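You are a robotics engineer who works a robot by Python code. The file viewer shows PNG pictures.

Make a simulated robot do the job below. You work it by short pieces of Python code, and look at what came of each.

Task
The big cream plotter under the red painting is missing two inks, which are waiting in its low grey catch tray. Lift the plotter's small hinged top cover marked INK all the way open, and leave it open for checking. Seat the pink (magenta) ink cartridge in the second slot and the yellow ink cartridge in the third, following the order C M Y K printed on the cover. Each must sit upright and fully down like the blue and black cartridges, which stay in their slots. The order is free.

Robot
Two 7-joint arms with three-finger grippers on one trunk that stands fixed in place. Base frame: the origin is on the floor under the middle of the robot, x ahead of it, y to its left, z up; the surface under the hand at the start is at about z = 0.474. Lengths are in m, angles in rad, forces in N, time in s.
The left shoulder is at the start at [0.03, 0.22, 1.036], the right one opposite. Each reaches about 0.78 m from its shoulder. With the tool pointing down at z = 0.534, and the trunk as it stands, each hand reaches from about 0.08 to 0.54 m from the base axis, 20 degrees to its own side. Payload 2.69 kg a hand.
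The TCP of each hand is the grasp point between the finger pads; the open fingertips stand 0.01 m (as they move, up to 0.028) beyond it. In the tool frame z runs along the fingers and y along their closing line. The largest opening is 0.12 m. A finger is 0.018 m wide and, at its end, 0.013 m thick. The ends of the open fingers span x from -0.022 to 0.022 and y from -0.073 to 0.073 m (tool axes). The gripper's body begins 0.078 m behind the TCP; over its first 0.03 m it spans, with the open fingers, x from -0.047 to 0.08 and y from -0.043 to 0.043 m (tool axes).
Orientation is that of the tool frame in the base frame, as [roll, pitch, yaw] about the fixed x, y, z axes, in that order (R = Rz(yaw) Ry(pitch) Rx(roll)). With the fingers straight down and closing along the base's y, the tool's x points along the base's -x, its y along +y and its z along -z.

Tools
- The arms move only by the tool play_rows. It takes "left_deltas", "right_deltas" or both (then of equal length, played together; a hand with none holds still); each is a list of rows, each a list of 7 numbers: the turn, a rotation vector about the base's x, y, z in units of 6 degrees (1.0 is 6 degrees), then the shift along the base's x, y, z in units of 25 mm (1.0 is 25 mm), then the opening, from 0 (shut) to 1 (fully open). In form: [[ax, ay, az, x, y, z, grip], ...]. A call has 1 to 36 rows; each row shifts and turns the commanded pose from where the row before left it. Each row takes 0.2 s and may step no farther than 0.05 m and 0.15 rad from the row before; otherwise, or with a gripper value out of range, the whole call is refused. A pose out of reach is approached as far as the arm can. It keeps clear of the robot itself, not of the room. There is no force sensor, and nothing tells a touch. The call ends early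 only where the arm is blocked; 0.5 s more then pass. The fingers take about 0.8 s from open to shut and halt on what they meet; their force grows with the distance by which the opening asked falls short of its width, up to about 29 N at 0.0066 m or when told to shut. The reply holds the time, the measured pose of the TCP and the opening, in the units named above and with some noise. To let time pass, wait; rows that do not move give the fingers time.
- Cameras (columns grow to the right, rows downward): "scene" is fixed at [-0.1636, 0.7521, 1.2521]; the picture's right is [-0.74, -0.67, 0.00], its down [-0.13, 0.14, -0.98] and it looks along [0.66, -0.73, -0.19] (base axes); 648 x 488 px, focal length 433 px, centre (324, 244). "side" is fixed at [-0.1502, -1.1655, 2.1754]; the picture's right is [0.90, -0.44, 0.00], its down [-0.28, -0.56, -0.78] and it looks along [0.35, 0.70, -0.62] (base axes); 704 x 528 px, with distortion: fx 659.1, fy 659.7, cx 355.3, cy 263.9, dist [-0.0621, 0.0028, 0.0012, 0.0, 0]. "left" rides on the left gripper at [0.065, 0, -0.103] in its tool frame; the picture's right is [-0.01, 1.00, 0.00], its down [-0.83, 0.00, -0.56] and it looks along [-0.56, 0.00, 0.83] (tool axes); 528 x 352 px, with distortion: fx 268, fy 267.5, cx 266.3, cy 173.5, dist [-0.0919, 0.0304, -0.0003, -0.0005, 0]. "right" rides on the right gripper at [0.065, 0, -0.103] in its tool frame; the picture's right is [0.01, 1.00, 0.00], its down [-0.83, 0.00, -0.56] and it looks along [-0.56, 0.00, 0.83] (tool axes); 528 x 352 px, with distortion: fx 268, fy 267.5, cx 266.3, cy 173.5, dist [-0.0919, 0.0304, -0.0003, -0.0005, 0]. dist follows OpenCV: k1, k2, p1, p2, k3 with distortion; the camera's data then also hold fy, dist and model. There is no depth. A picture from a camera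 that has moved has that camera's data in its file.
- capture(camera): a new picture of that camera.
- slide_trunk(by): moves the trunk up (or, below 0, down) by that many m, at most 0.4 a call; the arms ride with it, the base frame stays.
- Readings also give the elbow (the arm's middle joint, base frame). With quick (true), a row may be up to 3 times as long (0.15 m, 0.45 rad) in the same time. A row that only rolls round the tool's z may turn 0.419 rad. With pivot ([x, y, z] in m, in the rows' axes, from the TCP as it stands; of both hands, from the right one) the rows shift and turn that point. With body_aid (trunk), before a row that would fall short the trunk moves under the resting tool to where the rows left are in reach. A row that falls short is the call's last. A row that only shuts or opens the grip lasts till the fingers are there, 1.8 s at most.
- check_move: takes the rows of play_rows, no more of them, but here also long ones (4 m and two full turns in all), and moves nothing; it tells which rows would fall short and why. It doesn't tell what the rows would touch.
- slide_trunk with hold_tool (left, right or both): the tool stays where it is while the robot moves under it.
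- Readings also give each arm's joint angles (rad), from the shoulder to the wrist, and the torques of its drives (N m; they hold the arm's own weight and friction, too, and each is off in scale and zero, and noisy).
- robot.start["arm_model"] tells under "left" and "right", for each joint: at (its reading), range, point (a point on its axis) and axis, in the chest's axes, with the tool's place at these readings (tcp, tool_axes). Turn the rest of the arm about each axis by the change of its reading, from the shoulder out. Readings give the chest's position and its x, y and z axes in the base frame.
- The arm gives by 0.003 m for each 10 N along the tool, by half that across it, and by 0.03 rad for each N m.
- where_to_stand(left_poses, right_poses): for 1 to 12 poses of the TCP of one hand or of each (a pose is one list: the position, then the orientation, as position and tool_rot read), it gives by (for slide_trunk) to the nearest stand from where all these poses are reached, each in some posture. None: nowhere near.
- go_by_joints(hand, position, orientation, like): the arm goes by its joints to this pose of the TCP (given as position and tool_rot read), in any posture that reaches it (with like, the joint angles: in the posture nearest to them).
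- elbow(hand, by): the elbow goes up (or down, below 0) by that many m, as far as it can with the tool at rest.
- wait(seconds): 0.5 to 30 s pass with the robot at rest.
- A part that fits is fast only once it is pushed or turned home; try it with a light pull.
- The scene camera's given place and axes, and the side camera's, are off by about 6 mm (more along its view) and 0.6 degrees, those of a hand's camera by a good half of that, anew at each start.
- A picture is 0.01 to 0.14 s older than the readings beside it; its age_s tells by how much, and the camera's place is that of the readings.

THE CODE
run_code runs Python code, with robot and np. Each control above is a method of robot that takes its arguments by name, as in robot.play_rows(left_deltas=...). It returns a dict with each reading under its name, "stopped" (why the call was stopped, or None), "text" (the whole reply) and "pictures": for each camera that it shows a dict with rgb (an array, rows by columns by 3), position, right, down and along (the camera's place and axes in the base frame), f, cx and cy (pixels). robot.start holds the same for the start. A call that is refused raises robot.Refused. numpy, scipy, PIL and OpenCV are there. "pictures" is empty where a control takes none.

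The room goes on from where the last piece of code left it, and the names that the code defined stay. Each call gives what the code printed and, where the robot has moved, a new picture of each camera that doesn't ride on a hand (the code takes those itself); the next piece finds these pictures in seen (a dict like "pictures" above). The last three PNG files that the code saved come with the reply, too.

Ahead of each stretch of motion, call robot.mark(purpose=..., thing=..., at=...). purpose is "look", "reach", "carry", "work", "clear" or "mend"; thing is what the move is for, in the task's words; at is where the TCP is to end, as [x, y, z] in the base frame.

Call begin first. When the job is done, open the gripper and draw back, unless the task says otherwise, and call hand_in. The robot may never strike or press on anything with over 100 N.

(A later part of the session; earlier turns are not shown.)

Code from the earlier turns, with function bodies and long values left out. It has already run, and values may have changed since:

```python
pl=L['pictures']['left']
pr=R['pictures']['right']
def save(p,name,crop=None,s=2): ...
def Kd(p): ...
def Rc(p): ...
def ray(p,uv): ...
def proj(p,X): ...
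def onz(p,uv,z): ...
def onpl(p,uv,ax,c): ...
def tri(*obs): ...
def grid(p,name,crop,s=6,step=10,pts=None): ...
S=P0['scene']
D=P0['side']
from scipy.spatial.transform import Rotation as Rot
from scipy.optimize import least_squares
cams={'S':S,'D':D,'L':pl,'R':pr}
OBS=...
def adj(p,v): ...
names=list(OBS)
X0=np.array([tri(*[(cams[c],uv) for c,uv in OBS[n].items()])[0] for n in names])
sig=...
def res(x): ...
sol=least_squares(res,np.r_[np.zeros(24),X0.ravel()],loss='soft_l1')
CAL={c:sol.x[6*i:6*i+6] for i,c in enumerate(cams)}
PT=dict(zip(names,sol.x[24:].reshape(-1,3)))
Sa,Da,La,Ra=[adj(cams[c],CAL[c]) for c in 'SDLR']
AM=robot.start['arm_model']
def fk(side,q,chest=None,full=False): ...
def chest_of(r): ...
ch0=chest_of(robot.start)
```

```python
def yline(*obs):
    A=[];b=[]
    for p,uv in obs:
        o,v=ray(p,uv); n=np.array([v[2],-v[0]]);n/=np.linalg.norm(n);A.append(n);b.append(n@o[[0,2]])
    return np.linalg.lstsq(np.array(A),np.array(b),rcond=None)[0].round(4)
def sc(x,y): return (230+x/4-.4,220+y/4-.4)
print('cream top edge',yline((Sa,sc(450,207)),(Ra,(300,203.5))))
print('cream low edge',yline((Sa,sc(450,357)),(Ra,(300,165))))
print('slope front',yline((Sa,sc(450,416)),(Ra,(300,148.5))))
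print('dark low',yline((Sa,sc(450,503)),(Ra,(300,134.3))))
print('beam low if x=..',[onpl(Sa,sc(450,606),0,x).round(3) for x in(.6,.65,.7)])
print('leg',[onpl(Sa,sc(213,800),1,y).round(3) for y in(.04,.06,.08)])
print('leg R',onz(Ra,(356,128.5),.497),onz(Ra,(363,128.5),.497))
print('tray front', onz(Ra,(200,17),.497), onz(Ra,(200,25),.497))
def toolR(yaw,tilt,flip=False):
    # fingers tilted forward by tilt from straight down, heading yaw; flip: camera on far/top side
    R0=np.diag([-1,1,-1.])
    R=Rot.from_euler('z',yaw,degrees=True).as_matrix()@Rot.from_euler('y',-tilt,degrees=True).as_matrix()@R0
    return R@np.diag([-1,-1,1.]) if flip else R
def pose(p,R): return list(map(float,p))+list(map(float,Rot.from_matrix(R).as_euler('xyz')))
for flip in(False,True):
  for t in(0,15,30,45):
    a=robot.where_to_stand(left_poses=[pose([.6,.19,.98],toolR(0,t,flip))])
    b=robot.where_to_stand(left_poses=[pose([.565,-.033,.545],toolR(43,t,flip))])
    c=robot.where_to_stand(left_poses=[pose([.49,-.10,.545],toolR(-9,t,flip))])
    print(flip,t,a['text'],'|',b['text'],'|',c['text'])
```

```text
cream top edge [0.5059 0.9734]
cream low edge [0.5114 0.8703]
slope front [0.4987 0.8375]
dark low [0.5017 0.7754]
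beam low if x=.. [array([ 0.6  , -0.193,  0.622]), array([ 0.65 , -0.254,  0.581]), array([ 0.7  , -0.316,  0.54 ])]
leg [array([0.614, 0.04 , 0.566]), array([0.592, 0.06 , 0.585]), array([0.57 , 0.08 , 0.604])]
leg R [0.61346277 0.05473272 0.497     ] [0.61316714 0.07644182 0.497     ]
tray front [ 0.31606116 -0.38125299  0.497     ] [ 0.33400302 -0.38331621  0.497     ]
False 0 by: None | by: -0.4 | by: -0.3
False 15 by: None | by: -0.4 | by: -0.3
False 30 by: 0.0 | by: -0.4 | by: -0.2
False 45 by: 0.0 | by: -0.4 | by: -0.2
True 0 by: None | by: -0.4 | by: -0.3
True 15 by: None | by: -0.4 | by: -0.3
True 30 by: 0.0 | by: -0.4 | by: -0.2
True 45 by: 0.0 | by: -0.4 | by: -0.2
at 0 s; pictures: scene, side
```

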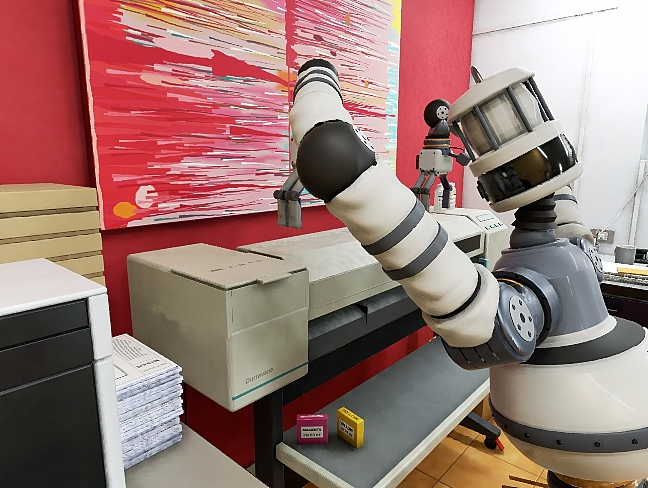

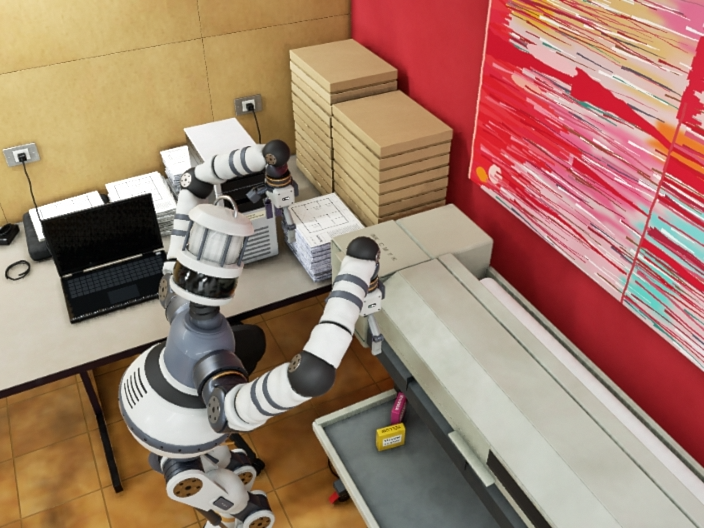

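```python
def xline(*obs):
    A=[];b=[]
    for p,uv in obs:
        o,v=ray(p,uv); n=np.array([v[2],-v[1]]);n/=np.linalg.norm(n);A.append(n);b.append(n@o[[1,2]])
    return np.linalg.lstsq(np.array(A),np.array(b),rcond=None)[0].round(4)
print('desk edge y,z',xline((Sa,(230,458)),(La,(348,80))), xline((Da,(130,348)),(La,(348,80))))
print('paper',tri((Sa,(182,367)),(Da,(312,246))))
def ik(side,p,R,q0,chest,w=0.002):
    rg=np.array(AM[side]['range']);q0=np.clip(q0,rg[:,0]+1e-3,rg[:,1]-1e-3)
    def f(q):
        a,b=fk(side,q,chest); return np.r_[(a-p)*5,Rot.from_matrix(b@R.T).as_rotvec(),w*(q-q0)]
    s=least_squares(f,q0,bounds=(rg[:,0],rg[:,1])); return s.x,np.linalg.norm(s.fun[:6])
def cur(r,side): return np.array(r[side+'_position']),Rot.from_euler('xyz',r[side+'_tool_rot']).as_matrix()
def rows_from(poses,grips):
    rows=[]
    for (p0,R0),(p1,R1),g in zip(poses[:-1],poses[1:],grips):
        rv=Rot.from_matrix(R1@R0.T).as_rotvec()/np.radians(6); rows.append([*map(float,rv),*map(float,(p1-p0)/.025),float(g)])
    return rows
from scipy.interpolate import PchipInterpolator, CubicSpline
from scipy.spatial.transform import RotationSpline, Slerp
def path(wps,vmax=.035,wmax=.13,ease=True,n=None):
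    # wps: list of (p,R,grip); smooth curve through them, resampled to the step limits
    P=np.array([w[0] for w in wps],float);Rs=Rot.from_matrix(np.array([w[1] for w in wps]));G=np.array([w[2] for w in wps],float)
    d=[max(np.linalg.norm(P[i+1]-P[i])/vmax,(Rs[i+1]*Rs[i].inv()).magnitude()/wmax,.3) for i in range(len(P)-1)]
    t=np.r_[0,np.cumsum(d)];fp=PchipInterpolator(t,P);fr=Slerp(t,Rs)
    tt=np.linspace(0,t[-1],600);pp=fp(tt);rr=fr(tt)
    c=np.r_[0,np.cumsum(np.maximum(np.maximum(np.linalg.norm(np.diff(pp,axis=0),axis=1)/vmax,(rr[1:]*rr[:-1].inv()).magnitude()/wmax),1e-6))]
    if n is None: n=int(np.ceil(c[-1]+(1 if ease else 0)))
    w=np.ones(n)
    if ease and n>=3: w[0]=.55;w[-1]=.45
    u=np.r_[0,np.cumsum(w)]/w.sum()*c[-1]; ts=np.clip(np.interp(u,c,tt),0,t[-1])
    poses=list(zip(fp(ts),fr(ts).as_matrix())); return poses,np.interp(ts,t,G)[1:]
def sim(side,poses,q,chest,every=3):
    q=np.array(q)
    for i,(p,R) in enumerate(poses):
        q,e=ik(side,p,R,q,chest)
        if i%every==0 or i==len(poses)-1: print(i,p.round(3),q.round(2),round(e,3),'elb',fk(side,q,chest,True)[2][3].round(2))
    return q
st=robot.start
p0,R0=cur(st,'left')
for sgn in(1,-1):
    def RR(t,roll): return toolR(0,t)@Rot.from_euler('z',roll,degrees=True).as_matrix()
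    wps=[(p0,R0,1)]+[(p0+(np.array([.41,.177,.985])-p0)*s,RR(80*s,sgn*180*s),max(0,1-1.4*s)) for s in np.linspace(0,1,7)[1:]]
    poses,g=path(wps,wmax=.14); rows=rows_from(poses,g); print(len(rows))
    print(robot.check_move(left_deltas=rows)['text'])
    sim('left',poses,st['left_joint angles'],ch0,5)
```

```text
desk edge y,z [0.3723 0.7555] [0.3724 0.755 ]
paper (array([0.4748, 0.4023, 0.9064]), [[-2.2, -2.5], [-0.7, 1.7]])
26
left hand would fall short: row 18, 19, 20, 21, 22, 23, 24, 25 (row 18: joint 4 at its end (1 is at the shoulder); short by 0.008 m and 0.14 rad; the last pose is in reach with the trunk moved by -0.2 m; with body_aid the robot looks for a place from which the rows are in reach)
0 [0.33  0.22  1.153] [ 2.96  0.67  1.2   1.48 -0.77 -1.98  0.82] 0.0 elb [0.15 0.38 1.25]
5 [0.344 0.213 1.122] [ 2.92  0.81  1.32  1.78 -0.97 -1.79  0.4 ] 0.0 elb [0.15 0.41 1.22]
10 [0.36  0.204 1.089] [ 2.87  0.92  1.38  2.1  -1.24 -1.6  -0.04] 0.0 elb [0.14 0.44 1.2 ]
15 [0.376 0.195 1.055] [ 2.81  1.    1.35  2.41 -1.61 -1.46 -0.42] 0.0 elb [0.14 0.45 1.18]
20 [0.392 0.186 1.022] [ 2.97  0.85  0.97  2.51 -1.98 -1.25 -0.74] 0.128 elb [0.14 0.42 1.21]
25 [0.409 0.178 0.988] [ 2.97  0.21  0.54  2.51 -2.5  -1.28 -0.49] 0.266 elb [0.18 0.27 1.28]
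26 [0.41  0.177 0.985] [ 2.97  0.05  0.46  2.51 -2.55 -1.3  -0.35] 0.268 elb [0.19 0.22 1.28]
26
left hand would fall short: row 15, 16, 17, 18, 19, 20, 21, 22, 23, 24, 25, 26 (row 15: joint 1, 7 at its end (1 is at the shoulder); short by 0.008 m and 0.14 rad; the last pose is in reach with the trunk moved by -0.2 m; with body_aid the robot looks for a place from which the rows are in reach)
0 [0.33  0.22  1.153] [ 2.96  0.67  1.2   1.48 -0.77 -1.98  0.82] 0.0 elb [0.15 0.38 1.25]
5 [0.344 0.213 1.122] [ 2.97  0.8   1.25  1.78 -0.95 -1.76  1.52] 0.0 elb [0.14 0.41 1.23]
10 [0.36  0.204 1.089] [ 2.97  0.93  1.26  2.1  -1.21 -1.53  2.32] 0.0 elb [0.13 0.44 1.21]
15 [0.376 0.195 1.055] [ 2.97  1.06  1.18  2.34 -1.5  -1.32  3.  ] 0.115 elb [0.11 0.46 1.18]
20 [0.392 0.186 1.022] [ 1.23  0.51  2.57  2.51 -2.86 -2.01  3.  ] 0.413 elb [0.25 0.35 0.9 ]
25 [0.409 0.178 0.988] [ 1.2   0.43  2.57  2.51 -2.86 -2.01  3.  ] 0.946 elb [0.26 0.33 0.89]
26 [0.41  0.177 0.985] [ 1.2   0.42  2.57  2.51 -2.86 -2.01  3.  ] 1.003 elb [0.26 0.33 0.89]
at 0 s; pictures: scene, side
```

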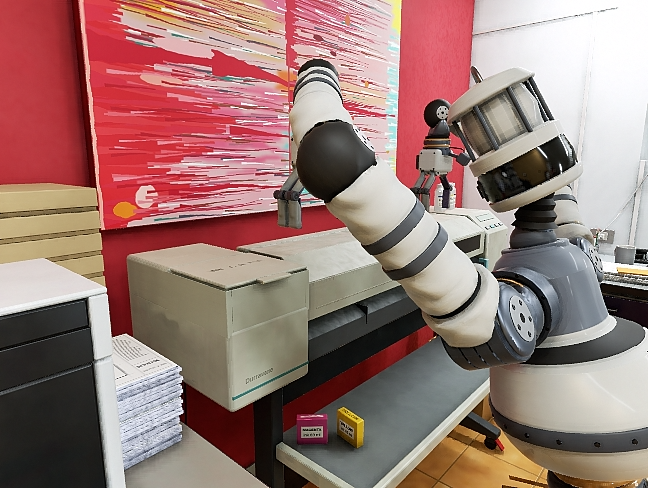

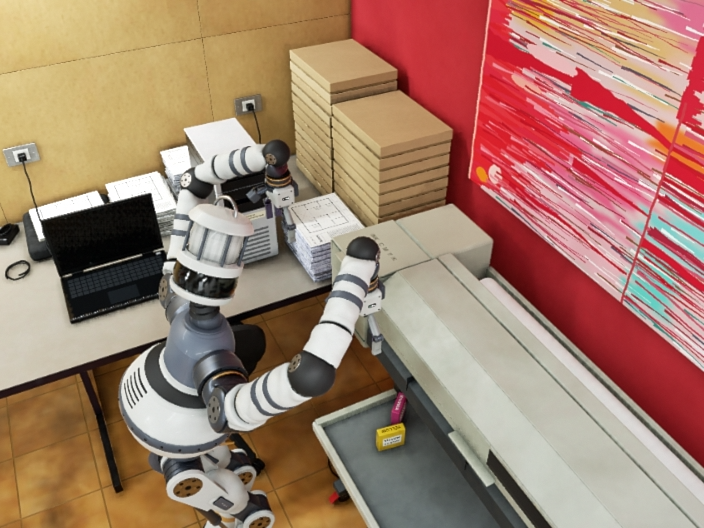

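```python
grid(D,'a.png',(150,100,380,310),5)
grid(S,'b.png',(0,230,200,488),4)
for yaw in(0,-15,-30,-45):
  for t in(60,70,80,90):
    out=[]
    for x in(.44,.475):
        R=toolR(yaw,t,True); p=np.array([.475,.177,.985])-(.475-x)*R[:,2]
        q,e=ik('left',p,R,np.array([2.2,1.2,1.3,2.3,-1.7,-1.2,-.9]),ch0)
        out.append(f"{q.round(2)} {e:.3f} elb {fk('left',q,ch0,True)[2][3].round(2)}")
    print(yaw,t,*out)
```

```text
0 60 [ 2.5   0.93  1.25  2.46 -2.25 -1.38 -1.51] 0.000 elb [0.19 0.44 1.14] [ 2.44  0.9   1.2   2.37 -2.34 -1.31 -1.51] 0.000 elb [0.2  0.43 1.13]
0 70 [ 2.97  0.59  0.6   2.51 -2.52 -1.13 -0.94] 0.062 elb [0.17 0.37 1.25] [ 2.38  0.91  1.14  2.45 -2.65 -1.38 -1.38] 0.000 elb [0.21 0.43 1.12]
0 80 [ 2.97  0.16  0.37  2.51 -2.77 -1.26 -0.38] 0.138 elb [0.19 0.26 1.28] [ 2.85  0.37  0.43  2.49 -2.86 -1.33 -0.58] 0.023 elb [0.2  0.32 1.25]
0 90 [ 2.8  -0.4   0.11  2.51 -2.77 -1.59  0.26] 0.123 elb [0.21 0.1  1.23] [ 2.85 -0.4   0.05  2.48 -2.86 -1.48  0.28] 0.015 elb [0.2  0.11 1.24]
-15 60 [ 2.43  1.18  1.31  2.45 -2.2  -1.07 -1.91] 0.000 elb [0.15 0.48 1.1 ] [ 2.39  1.1   1.24  2.35 -2.29 -1.   -1.86] 0.000 elb [0.17 0.47 1.1 ]
-15 70 [ 2.89  1.09  0.65  2.51 -2.63 -0.85 -1.49] 0.043 elb [0.13 0.47 1.15] [ 2.3   1.15  1.22  2.44 -2.66 -0.99 -1.68] 0.000 elb [0.16 0.48 1.08]
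-15 80 [ 1.56  1.3   1.9   2.51 -2.86 -0.92 -1.81] 0.109 elb [0.13 0.49 1.01] [ 0.99  1.    2.51  2.48 -2.86 -1.12 -2.15] 0.000 elb [0.16 0.46 0.92]
-15 90 [ 0.91  1.18  2.57  2.51 -2.86 -0.89 -2.06] 0.177 elb [0.12 0.48 0.95] [ 0.94  1.05  2.57  2.46 -2.86 -0.96 -2.16] 0.138 elb [0.14 0.46 0.92]
-30 60 [ 2.36  1.33  1.36  2.33 -1.9  -0.79 -2.44] 0.000 elb [0.12 0.5  1.07] [ 2.35  1.23  1.27  2.26 -2.02 -0.71 -2.34] 0.000 elb [0.14 0.49 1.08]
-30 70 [ 2.3   1.43  1.28  2.42 -2.26 -0.6  -2.24] 0.000 elb [0.1  0.5  1.06] [ 2.3   1.3   1.2   2.33 -2.42 -0.56 -2.08] 0.000 elb [0.13 0.49 1.07]
-30 80 [ 2.15  1.49  1.26  2.46 -2.84 -0.46 -1.83] 0.000 elb [0.08 0.51 1.04] [ 1.83  1.35  1.57  2.36 -2.86 -0.51 -1.84] 0.000 elb [0.12 0.5  1.03]
-30 90 [ 0.83  1.4   2.57  2.42 -2.86 -0.43 -1.98] 0.102 elb [0.08 0.5  0.99] [ 0.84  1.2   2.57  2.34 -2.86 -0.47 -2.12] 0.039 elb [0.11 0.49 0.95]
-45 60 [ 1.5   1.3   2.29  2.18 -1.57 -0.89 -3.  ] 0.046 elb [0.13 0.5  1.02] [ 1.94  1.27  1.72  2.11 -1.57 -0.7  -3.  ] 0.019 elb [0.14 0.49 1.05]
-45 70 [ 2.72  1.42  0.81  2.25 -1.57 -0.34 -3.  ] 0.053 elb [0.09 0.51 1.07] [ 2.94  1.09  0.38  2.15 -2.68  0.05 -1.78] 0.000 elb [0.12 0.47 1.15]
-45 80 [ 2.97  1.4   0.36  2.22 -2.86  0.07 -1.81] 0.012 elb [0.08 0.51 1.08] [ 2.45  1.33  0.89  2.17 -2.74 -0.   -1.94] 0.000 elb [0.11 0.5  1.07]
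-45 90 [ 1.9   1.51  1.35  2.21 -2.13  0.17 -2.7 ] 0.000 elb [0.08 0.51 1.03] [ 1.2   1.35  2.13  2.16 -2.76  0.02 -2.12] 0.000 elb [0.11 0.5  0.99]
at 0 s; pictures: a.png, b.png
```

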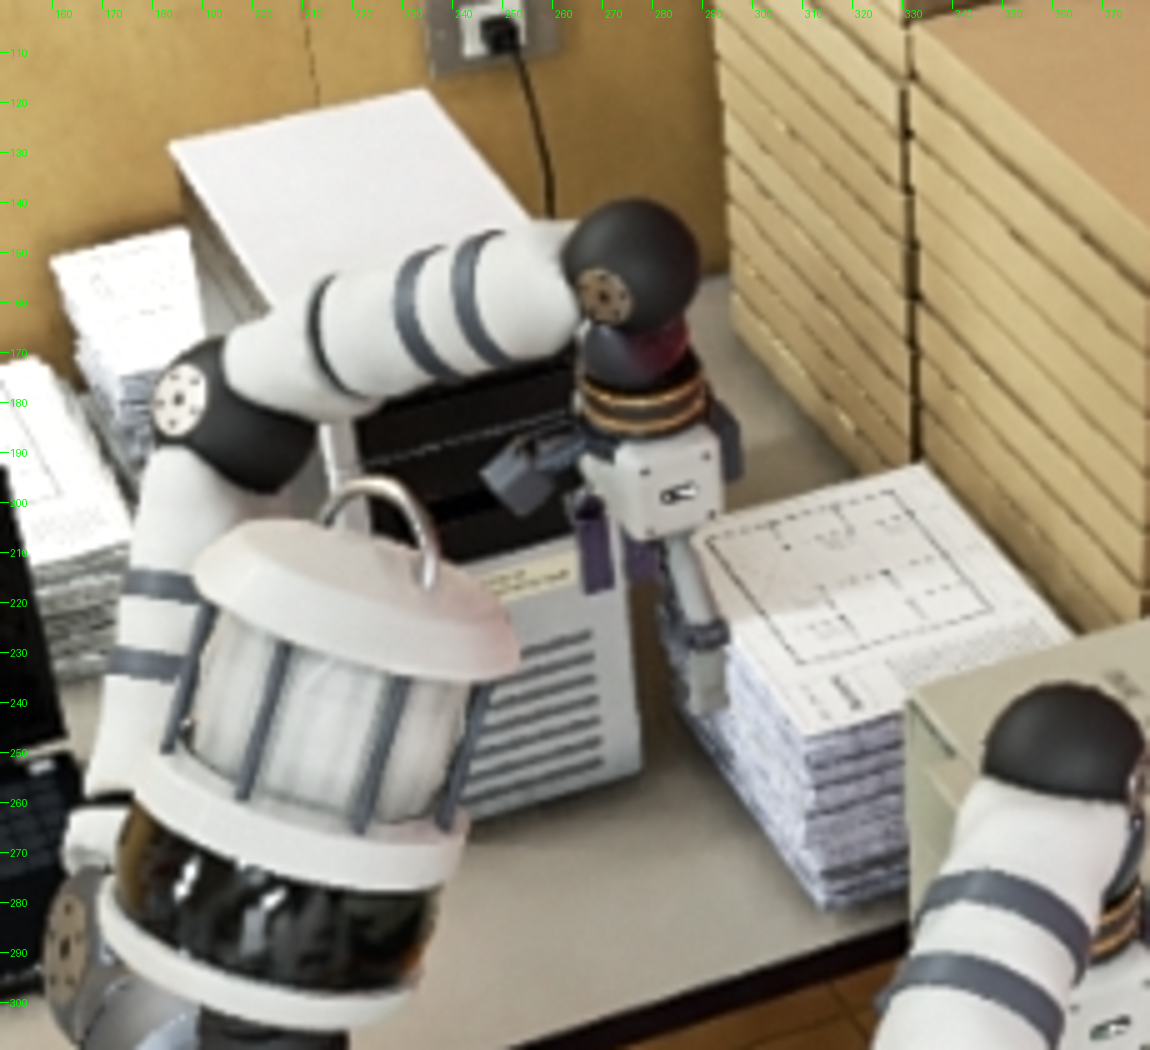

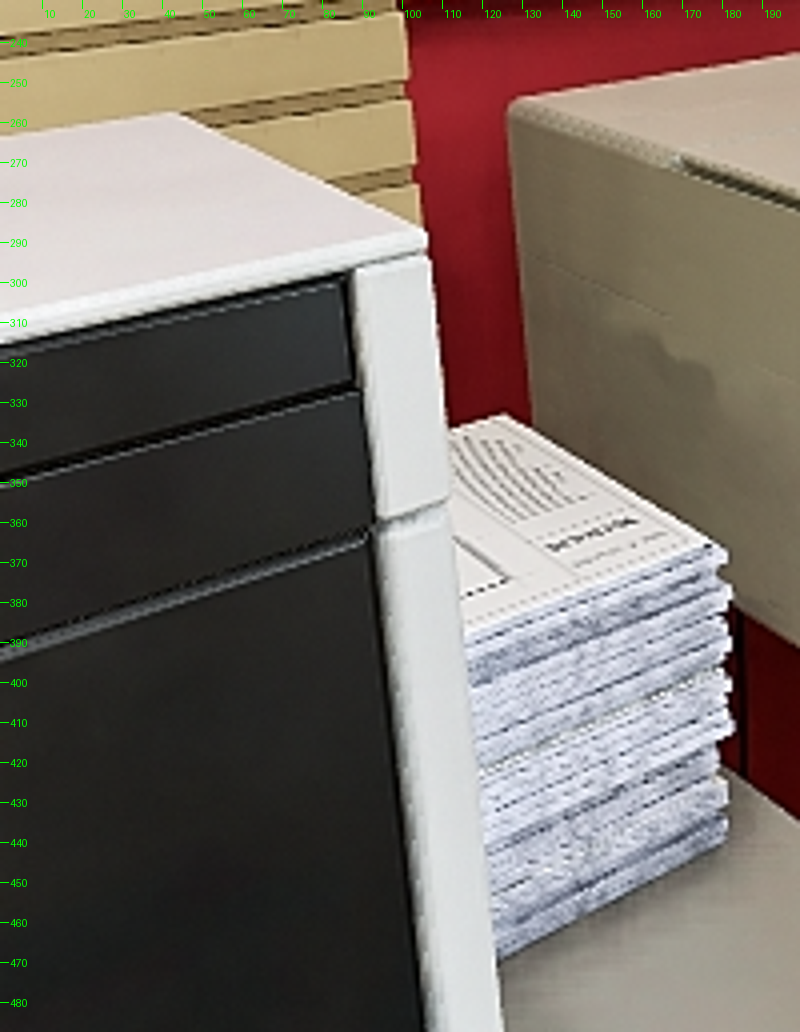

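```python
print('tower front bottom',onz(Da,(277.5,254),.755),onz(Da,(245,263),.755))
c=onz(Da,(277.5,254),.755)
print('tower top',onpl(Sa,(106,289),1,c[1]),onpl(Sa,(43,257.5),1,c[1]))
print('paper',onz(Da,(314,281),.755),onz(Sa,(181,439),.755))
rng=np.random.default_rng(0)
def fam(side,p,R,chest,n=40):
    rg=np.array(AM[side]['range']);out=[]
    for k in range(n):
        q,e=ik(side,np.array(p),R,rng.uniform(rg[:,0],rg[:,1]),chest,w=1e-4)
        if e<2e-3:
            el=fk(side,q,chest,True)[2][3]; out.append((np.sign(q[5]),el[2],q,el,np.min(np.minimum(q-rg[:,0],rg[:,1]-q))))
    out.sort(key=lambda o:(o[0],o[1]))
    last=None
    for o in out:
        if last is None or o[0]!=last[0] or np.linalg.norm(o[3]-last[3])>.07:
            print('   ',o[2].round(2),'elb',o[3].round(2),'marg',round(o[4],2)); last=o
    return out
ch4=(ch0[0]+[0,0,-.4],ch0[1])
for nm,p,R,ch in[('tab',[.46,.177,.985],toolR(0,68,True),ch0),('open',[.73,.177,1.19],toolR(0,85,True),ch0),('ins',[.59,.19,.99],toolR(0,40,True),ch0),('pickY',[.49,-.1,.55],toolR(-9,40,True),ch4),('pickM',[.565,-.033,.55],toolR(43,40,True),ch4)]:
    print(nm); fam('left',p,R,ch,30)
```

```text
tower front bottom [0.42705941 0.60802792 0.755     ] [0.30704643 0.61025392 0.755     ]
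tower top [0.21568689 0.60802792 1.14012629] [0.38362385 0.60802792 1.14254179]
paper [0.48336882 0.41464775 0.755     ] [0.49191086 0.4001477  0.755     ]
tab
    [ 1.76  0.95  1.85  2.5  -2.65 -1.61 -1.73] elb [0.22 0.44 1.02] marg 0.02
    [-0.67  2.24 -2.06  2.5  -2.57 -1.38 -1.34] elb [0.2  0.43 1.14] marg 0.02
    [ 2.77  0.74  0.75  2.5  -2.57 -1.23 -1.1 ] elb [0.19 0.4  1.2 ] marg 0.02
    [1.12 0.6  2.57 2.5  0.25 1.84 0.84] elb [0.23 0.37 0.88] marg 0.0
    [1.43 0.85 2.2  2.5  0.41 1.71 1.2 ] elb [0.23 0.42 0.96] marg 0.02
    [1.81 0.96 1.79 2.5  0.5  1.59 1.44] elb [0.22 0.44 1.03] marg 0.02
    [2.81 0.7  0.7  2.5  0.57 1.2  2.09] elb [0.19 0.39 1.21] marg 0.02
open
    [ 1.8  -0.38 -2.56  1.05  2.71 -0.89  2.81] elb [0.31 0.13 1.04] marg 0.0
    [ 2.07  0.4   1.89  1.05 -2.6  -0.84 -2.27] elb [0.3  0.31 1.1 ] marg 0.26
    [ 2.68 -0.32 -0.43  1.05  2.29 -0.19  1.36] elb [0.24 0.14 1.22] marg 0.08
    [ 2.71  0.05  0.26  1.05 -2.22 -0.23 -1.1 ] elb [0.25 0.23 1.23] marg 0.26
    [1.93 0.33 2.19 1.05 0.4  0.91 0.7 ] elb [0.31 0.29 1.07] marg 0.37
    [2.29 0.41 1.42 1.05 0.72 0.7  1.13] elb [0.29 0.31 1.14] marg 0.68
    [2.6  0.25 0.71 1.05 0.94 0.44 1.58] elb [0.26 0.28 1.21] marg 0.37
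    [ 2.7  -0.26 -0.3   1.05 -0.67  0.14 -2.09] elb [0.24 0.15 1.23] marg 0.14
ins
    [ 1.92  0.64  1.94  1.56 -2.08 -1.51 -2.3 ] elb [0.28 0.37 1.06] marg 0.5
    [ 2.49  0.61  1.07  1.56 -1.64 -1.03 -2.15] elb [0.24 0.37 1.17] marg 0.48
    [ 2.91 -0.14 -0.05  1.56  0.28 -0.35  3.  ] elb [0.2  0.18 1.27] marg 0.0
    [1.56 0.39 2.56 1.56 0.61 1.83 0.55] elb [0.3  0.32 0.97] marg 0.01
    [1.82 0.6  2.08 1.56 0.97 1.59 0.79] elb [0.28 0.37 1.04] marg 0.42
    [2.19 0.68 1.53 1.56 1.27 1.29 0.94] elb [0.26 0.38 1.11] marg 0.71
    [2.74 0.41 0.63 1.56 1.82 0.71 0.95] elb [0.22 0.32 1.23] marg 0.22
    [ 2.85 -0.4  -0.36  1.56 -2.11  0.53 -0.68] elb [0.2  0.12 1.25] marg 0.0
pickY
    [ 2.35 -0.04  1.32  1.52 -1.78 -1.22 -1.65] elb [0.29 0.18 0.76] marg 0.36
    [ 2.85 -0.34  0.74  1.52 -1.08 -0.61 -1.76] elb [0.2  0.11 0.85] marg 0.07
    [ 1.49 -0.26  2.3   1.52  0.29  1.94  0.86] elb [0.29 0.12 0.55] marg 0.06
    [ 1.95 -0.03  1.78  1.52  0.95  1.62  1.31] elb [0.32 0.18 0.66] marg 0.37
    [ 2.28 -0.02  1.4   1.52  1.29  1.3   1.47] elb [0.3  0.19 0.75] marg 0.38
    [ 2.9  -0.4   0.67  1.52  2.22  0.54  1.3 ] elb [0.18 0.09 0.85] marg 0.0
pickM
at 0 s; pictures: none, as the robot has not moved
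```

```python
def RR(yaw,t,roll): return toolR(yaw,t)@Rot.from_euler('z',roll,degrees=True).as_matrix()
pre=np.array([.428,.192,.982])
wps=[(p0,R0,1)]+[(p0+(pre-p0)*np.array([min(1,1.25*s),s,s]),RR(-22*s,64*s,180*s),max(0,1-1.4*s)) for s in np.linspace(0,1,11)[1:]]
poses,g=path(wps,wmax=.145); rowsA=rows_from(poses,g); print(len(rowsA))
print(robot.check_move(left_deltas=rowsA)['text'])
q=sim('left',poses,st['left_joint angles'],ch0,5)
HX,HZ=.707,1.012
def arcpose(th,r=.213,y=.177,tip=.028,off=.005):
    s=np.clip(th/95,0,1); R=toolR(-22+16*s,64+14*s,True); a=np.radians(th)
    u=np.array([-np.cos(a),0,np.sin(a)]); n=np.array([np.sin(a),0,np.cos(a)])
    c=np.array([HX,y,HZ])+r*u-off*n
    return c-R@np.array([.022,0,tip]),R
w2=[(poses[-1][0],poses[-1][1],0)]+[(*arcpose(t),0) for t in range(-5,111,5)]
ps2,g2=path(w2,vmax=.03); 
big=rows_from([poses[0],poses[8],poses[16],poses[-1]]+ps2[1:],[0]*(len(ps2)+2))
print(robot.check_move(left_deltas=big)['text'])
sim('left',ps2,q,ch0,2);
```

```text
27
left hand would fall short: row 26 (row 26: joint 4 at its end (1 is at the shoulder); short by 0.003 m and 0.052 rad; the last pose is in reach with the trunk moved by -0.1 m; with body_aid the robot looks for a place from which the rows are in reach)
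0 [0.33  0.22  1.153] [ 2.96  0.67  1.2   1.48 -0.77 -1.98  0.82] 0.0 elb [0.15 0.38 1.25]
5 [0.351 0.216 1.124] [ 2.89  0.78  1.32  1.7  -0.95 -1.83  0.32] 0.0 elb [0.16 0.41 1.22]
10 [0.374 0.21  1.091] [ 2.8   0.91  1.4   1.93 -1.16 -1.64 -0.24] 0.0 elb [0.15 0.43 1.19]
15 [0.398 0.205 1.058] [ 2.7   1.04  1.42  2.15 -1.41 -1.44 -0.81] 0.0 elb [0.15 0.46 1.16]
20 [0.423 0.199 1.025] [ 2.59  1.17  1.36  2.33 -1.72 -1.19 -1.38] 0.0 elb [0.14 0.48 1.12]
25 [0.428 0.194 0.992] [ 2.47  1.32  1.24  2.5  -2.17 -0.94 -1.87] 0.0 elb [0.12 0.5  1.08]
27 [0.428 0.192 0.982] [ 2.71  1.32  0.88  2.51 -2.33 -0.8  -1.96] 0.015 elb [0.11 0.5  1.09]
left hand would fall short: row 3 (row 3: joint 4 at its end (1 is at the shoulder); short by 0.018 m and 0.349 rad; another posture of the arm reaches the last pose; with body_aid the robot looks for a place from which the rows are in reach)
0 [0.428 0.192 0.982] [ 2.91  1.27  0.66  2.51 -2.37 -0.74 -1.87] 0.015 elb [0.1  0.49 1.11]
2 [0.462 0.19  0.99 ] [ 2.85  1.16  0.7   2.39 -2.38 -0.67 -1.83] 0.0 elb [0.12 0.48 1.13]
4 [0.466 0.189 1.047] [ 2.97  1.11  0.77  2.35 -2.17 -0.72 -1.89] 0.0 elb [0.12 0.47 1.16]
6 [0.486 0.187 1.101] [ 2.97  1.03  0.89  2.22 -2.04 -0.76 -1.95] 0.0 elb [0.12 0.46 1.18]
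8 [0.519 0.185 1.147] [ 2.96  0.91  0.93  2.03 -1.96 -0.74 -1.99] 0.0 elb [0.14 0.44 1.2 ]
10 [0.565 0.184 1.182] [ 2.9   0.78  0.96  1.81 -1.92 -0.69 -2.02] 0.0 elb [0.16 0.41 1.22]
12 [0.618 0.182 1.203] [ 2.8   0.64  0.97  1.55 -1.9  -0.64 -2.06] 0.0 elb [0.19 0.37 1.22]
14 [0.674 0.181 1.21 ] [ 2.67  0.49  0.98  1.26 -1.87 -0.57 -2.12] 0.0 elb [0.23 0.34 1.22]
16 [0.731 0.18  1.202] [ 2.48  0.34  1.06  0.87 -1.68 -0.5  -2.41] 0.0 elb [0.27 0.29 1.19]
17 [0.743 0.18  1.198] [ 2.43  0.29  1.1   0.75 -1.62 -0.5  -2.52] 0.0 elb [0.28 0.28 1.18]
at 0 s; pictures: scene, side
```

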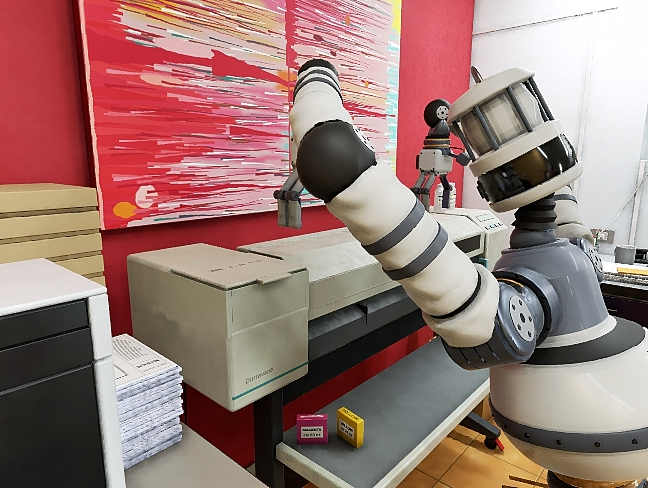

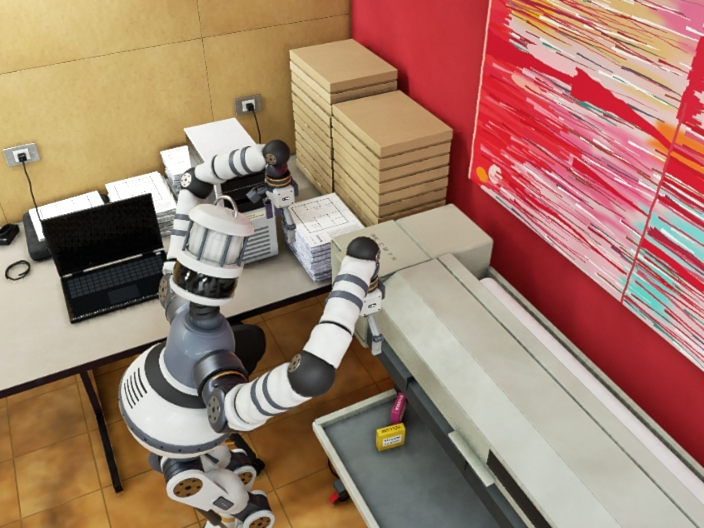

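```python
pre=np.array([.431,.198,.990])
wps=[(p0,R0,1)]+[(p0+(pre-p0)*np.array([min(1,1.15*s),s,s]),RR(-27*s,62*s,180*s),max(0,1-1.4*s)) for s in np.linspace(0,1,11)[1:]]
poses,g=path(wps,wmax=.145); rowsA=rows_from(poses,g); print(len(rowsA))
c=robot.check_move(left_deltas=rowsA); print(c['text'], {k:v for k,v in c.items() if k not in('text','pictures')})
if 'short' not in c['text'] or 'no row' in c['text'].lower():
    robot.mark(purpose='reach',thing='INK cover',at=pre.tolist())
    r=robot.play_rows(left_deltas=rowsA); print(r['text']); CMD={'left':poses[-1]}
    h1=robot.capture(camera='left')['pictures']['left']; save(h1,'a.png')
    s1=robot.capture(camera='scene')['pictures']['scene']; grid(s1,'b.png',(215,215,365,335),7)
```

```text
27
every row is in reach {'stopped': None, 'every row is in reach': ''}
t: 5.8
left_position: [0.4305, 0.1968, 0.992]
left_tool_rot: [-3.131, -1.085, -0.483]
left_width: 0.0
left_joint angles: [2.429, 1.407, 1.255, 2.456, -2.077, -0.789, -2.283]
left_joint torques: [7.36, -3.48, 6.68, -1.55, -0.85, 1.05, 0.07]
left_elbow: [0.0982, 0.5034, 1.0676]
right_position: [0.3446, -0.2206, 1.1372]
right_tool_rot: [-3.141, 0.003, 3.14]
right_width: 0.1201
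right_joint angles: [2.964, 0.663, 1.119, 1.494, -0.771, -1.916, 0.78]
right_joint torques: [8.68, -3.1, 4.07, -4.98, 0.14, 0.07, 0.01]
right_elbow: [0.1575, -0.3782, 1.2471]
left joints allow a turn about the tool's z of: [0.698, -5.236]
trunk travel left (down, up): [-0.4, 0.038]
chest position: [0.0114, -0.0005, 1.0426]
chest axes: [[0.9538, 0.0, -0.3005], [0.0, 1.0, 0.0], [0.3005, 0.0, 0.9538]]
at 6 s; pictures: scene, side, a.png, b.png
```

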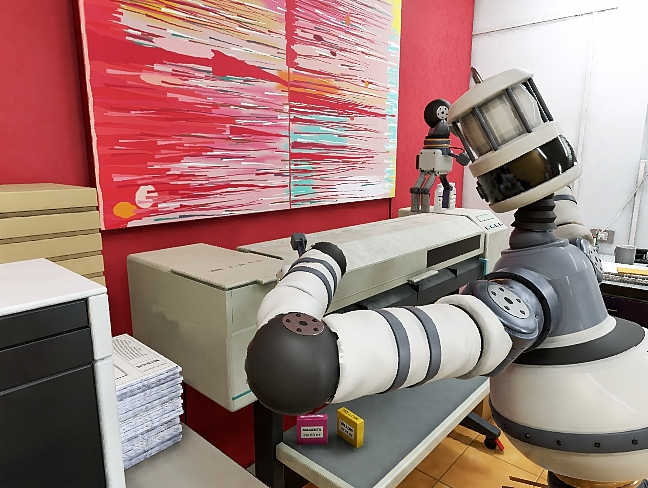

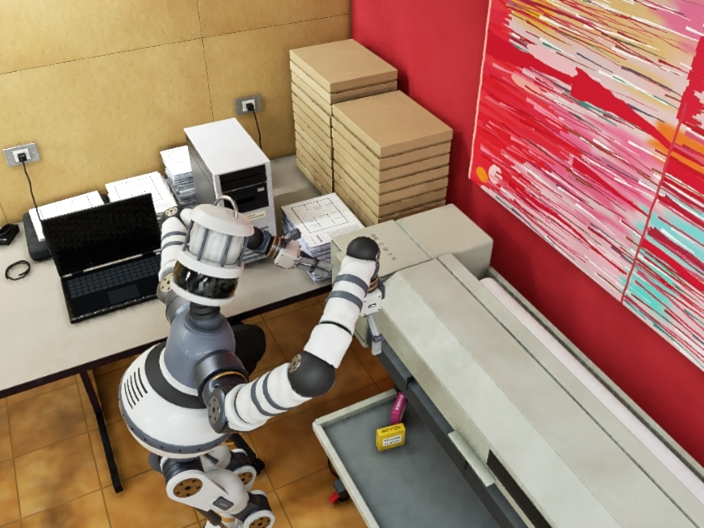

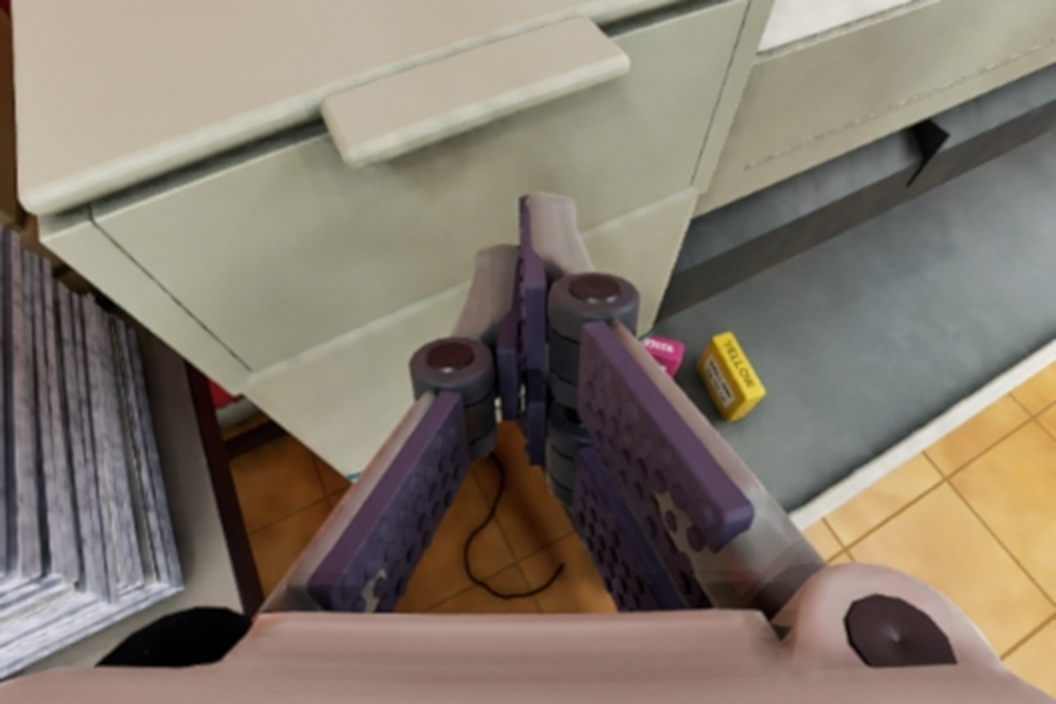

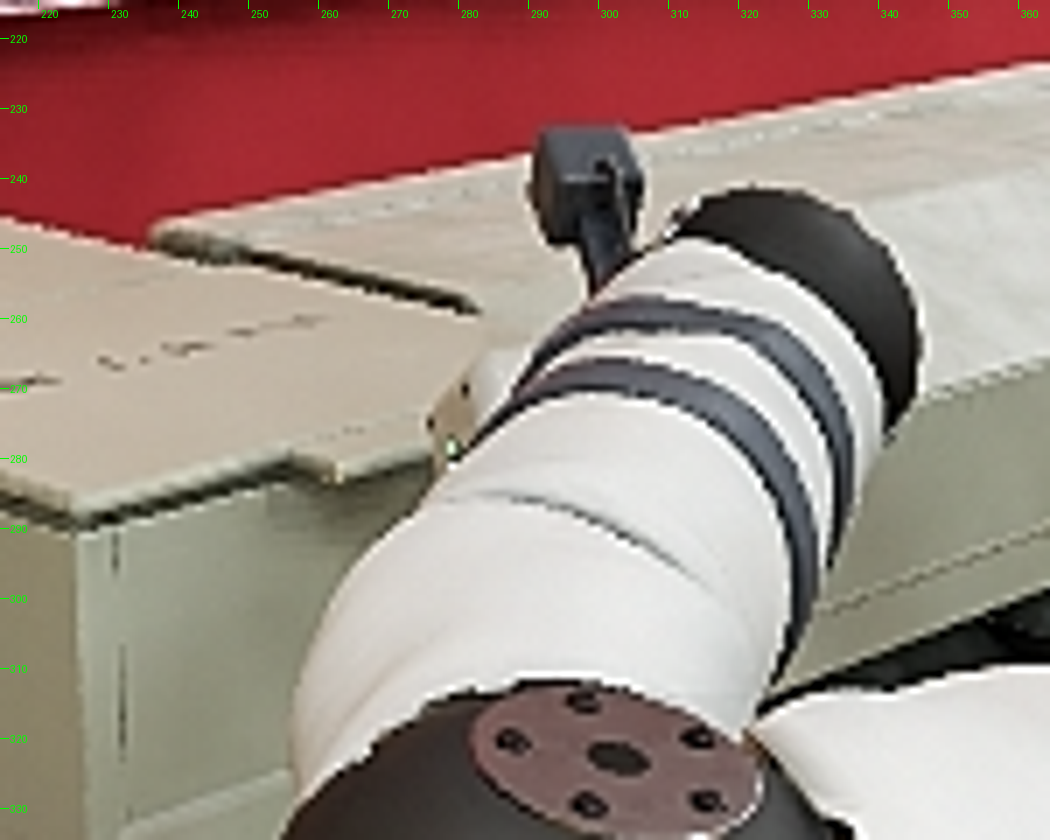

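```python
h1a=adj(h1,CAL['L']); pp,Rp=cur(r,'left')
print('tabL',tri((h1a,(174.5,77)),(La,(261.5,206)),(Sa,(262.5,281))))
print('tabR',tri((h1a,(313.5,29)),(La,(198.5,207)),(Sa,(290.5,273))))
print('FL',tri((h1a,(11,99)),(La,(319.5,219)),(Sa,(225.5,286.5))))
print('panel low L',tri((h1a,(124,186)),(La,(304,177))))
print('panel top L',tri((h1a,(45,103)),(La,(311,214.5))))
def intool(p,uv,pp,Rp,ax,c):
    o,v=ray(p,uv);o=Rp.T@(o-pp);v=Rp.T@v;return (o+v*(c-o[ax])/v[ax]).round(4)
print('upper tip',intool(h1a,(266,97),pp,Rp,0,.022),intool(h1a,(286,99),pp,Rp,0,.022))
print('single tip',intool(h1a,(256,122),pp,Rp,0,.009),intool(h1a,(238,126),pp,Rp,0,.009))
print('knuckle',intool(h1a,(297,143),pp,Rp,0,.023))
pS,RS=cur(st,'left')
print('open tip',intool(La,(400,109),pS,RS,0,.022),intool(La,(130,138),pS,RS,0,.009))
print('Y',tri((h1a,(365,166.5)),(La,(143.5,117)),(Ra,(302.5,112.2))))
```

```text
tabL (array([0.4744, 0.2162, 1.0163]), [[7.4, 2.9], [1.7, 0.7], [-0.4, -0.6]])
tabR (array([0.4766, 0.1401, 1.0157]), [[9.2, 1.0], [1.5, 0.8], [-1.3, 0.2]])
FL (array([0.4972, 0.2867, 1.0163]), [[6.2, 5.6], [0.7, 1.3], [-0.0, -0.7]])
panel low L (array([0.4783, 0.2724, 0.9515]), [[0.8, 2.2], [-0.1, 1.0]])
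panel top L (array([0.4839, 0.2726, 1.021 ]), [[-1.1, 2.2], [-0.6, 0.6]])
upper tip [ 0.022  -0.0002  0.0315] [0.022  0.0099 0.028 ]
single tip [ 0.009  -0.0056  0.0295] [ 0.009  -0.0148  0.0244]
knuckle [ 0.023   0.0104 -0.0226]
open tip [0.022  0.0625 0.0126] [ 0.009  -0.0664  0.0105]
Y (array([ 0.5431, -0.122 ,  0.5571]), [[1.7, 0.8], [1.3, 0.4], [-0.4, 0.9]])
at 6 s; pictures: none, as the robot has not moved
```

```python
def arcpose(th,y=.175,tip=.028,off=.005):
    r_=np.interp(th,[4,14,60,110],[.217,.207,.203,.195])
    s=np.clip(th/95,0,1); R=toolR(-27+21*s,62+16*s,True); a=np.radians(th)
    u=np.array([-np.cos(a),0,np.sin(a)]); n=np.array([np.sin(a),0,np.cos(a)])
    c=np.array([HX,y,HZ])+r_*u-off*n
    return c-R@np.array([.022,0,tip]),R
def play(side,poses,g,purpose=None,thing=None,check=True,**kw):
    global r
    rows=rows_from(poses,g)
    if check:
        for i in range(0,1):
            c=robot.check_move(**{side+'_deltas':rows[:36]})
            if 'every row is in reach' not in c['text']: print(c['text']); raise RuntimeError('not in reach')
    if purpose: robot.mark(purpose=purpose,thing=thing,at=[float(v) for v in poses[-1][0]])
    r=robot.play_rows(**{side+'_deltas':rows},**kw); CMD[side]=poses[-1]
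    a,b=cur(r,side)
    print('stopped',r['stopped'],'pos',a,'err',(a-poses[-1][0]).round(4),'rot err',Rot.from_matrix(b@poses[-1][1].T).as_rotvec().round(3),'w',r[side+'_width'],'\n q',r[side+'_joint angles'],'tq',r[side+'_joint torques'],'elb',r[side+'_elbow'])
    return r
def cap(c): return robot.capture(camera=c)['pictures'][c]
print(arcpose(-2.5))
ps,g=path([(*CMD['left'],0),(*arcpose(-3),0)],vmax=.014)
play('left',ps,g,'reach','INK cover')
ps,g=path([(*arcpose(t),0) for t in np.arange(-3,52,3.)],vmax=.018)
play('left',ps,g,'work','INK cover')
h2=cap('left');save(h2,'a.png'); r2=r
```

```text
(array([0.45919405, 0.19091278, 0.99125971]), array([[ 0.41830223, -0.4539905 ,  0.78671207],
       [-0.21313563, -0.89100652, -0.40084982],
       [ 0.88294759,  0.        , -0.46947156]]))
stopped None pos [0.4589 0.1889 0.9915] err [-0.0004 -0.002   0.0021] rot err [ 0.002 -0.002 -0.002] w 0.0 
 q [2.41, 1.307, 1.262, 2.356, -2.089, -0.761, -2.26] tq [8.73, -3.66, 7.42, -1.96, -0.9, 1.09, 0.08] elb [0.1243, 0.4947, 1.0758]
stopped None pos [0.5413 0.1857 1.1588] err [-0.0011  0.0016  0.003 ] rot err [ 0.001  0.003 -0.001] w 0.0 
 q [2.552, 0.96, 1.426, 1.915, -1.951, -0.922, -2.218] tq [11.89, -2.41, 8.01, -3.03, -1.1, 1.07, 0.08] elb [0.1812, 0.4453, 1.1511]
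at 10 s; pictures: scene, side, a.png
```

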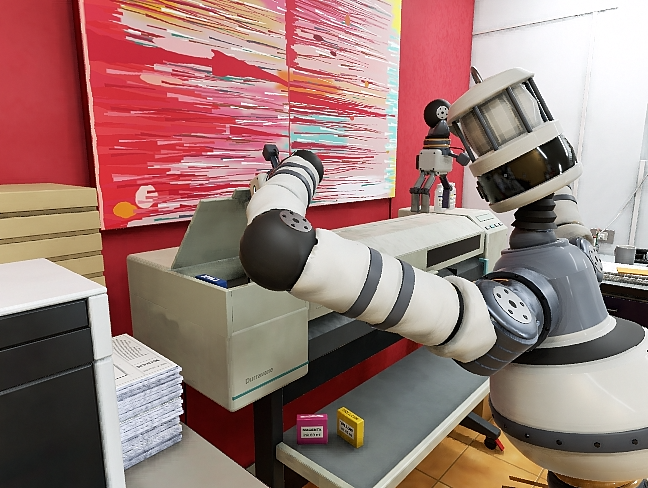

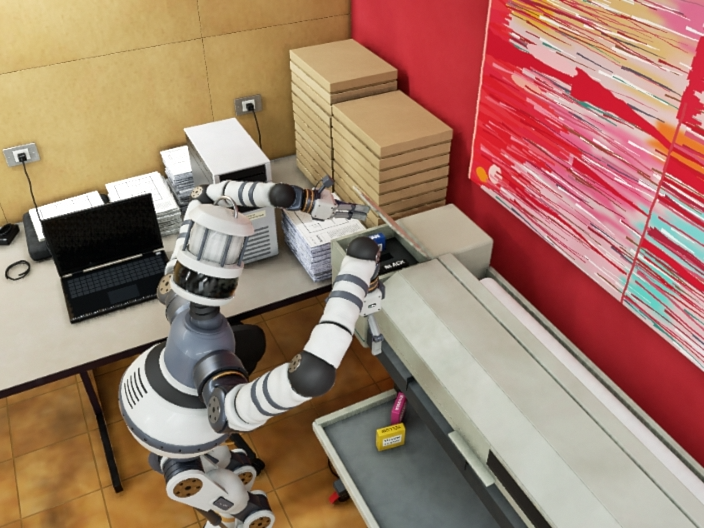

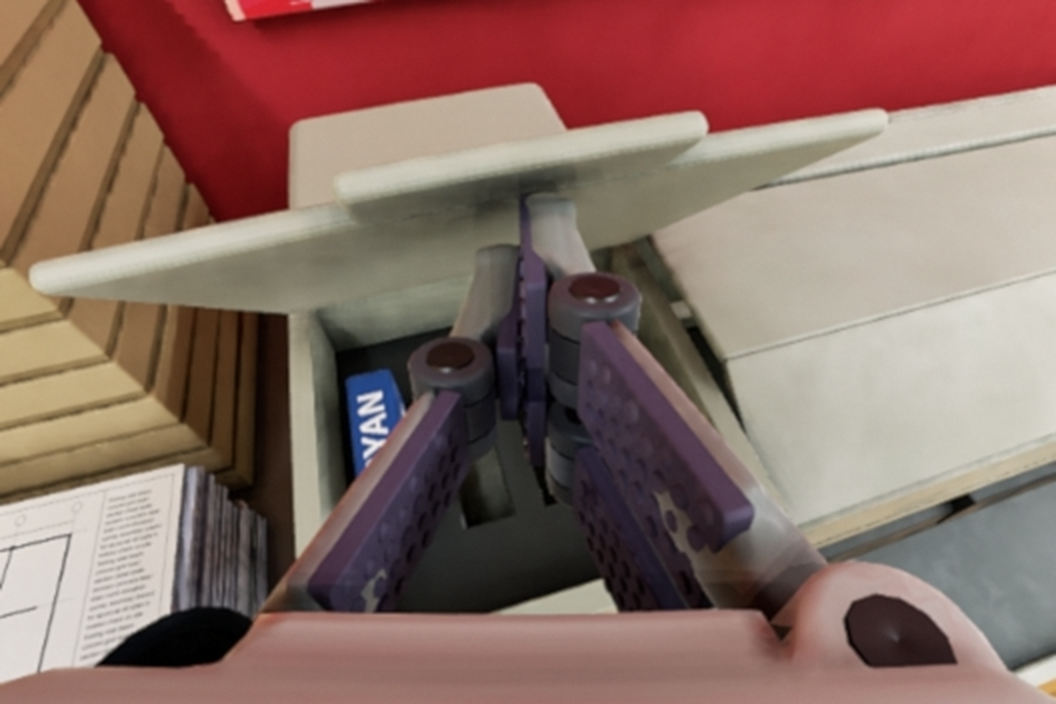

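```python
s2=seen['scene'];d2=seen['side']
ps,g=path([(*arcpose(t),0) for t in np.linspace(51,94,15)],vmax=.018)
play('left',ps,g,'work','INK cover')
h3=cap('left');save(h3,'a.png'); r3=r
s3=cap('scene');d3=cap('side');grid(s3,'b.png',(115,140,325,320),5);grid(d3,'c.png',(320,150,510,300),6)
```

```text
stopped None pos [0.6841 0.1788 1.1944] err [0.0001 0.0003 0.0006] rot err [ 0.005  0.004 -0.003] w 0.0 
 q [2.395, 0.559, 1.401, 1.26, -2.121, -0.752, -2.213] tq [15.59, -0.52, 7.05, -2.1, -0.92, 1.04, 0.07] elb [0.2591, 0.349, 1.1658]
at 12 s; pictures: scene, side, a.png, b.png, c.png
```

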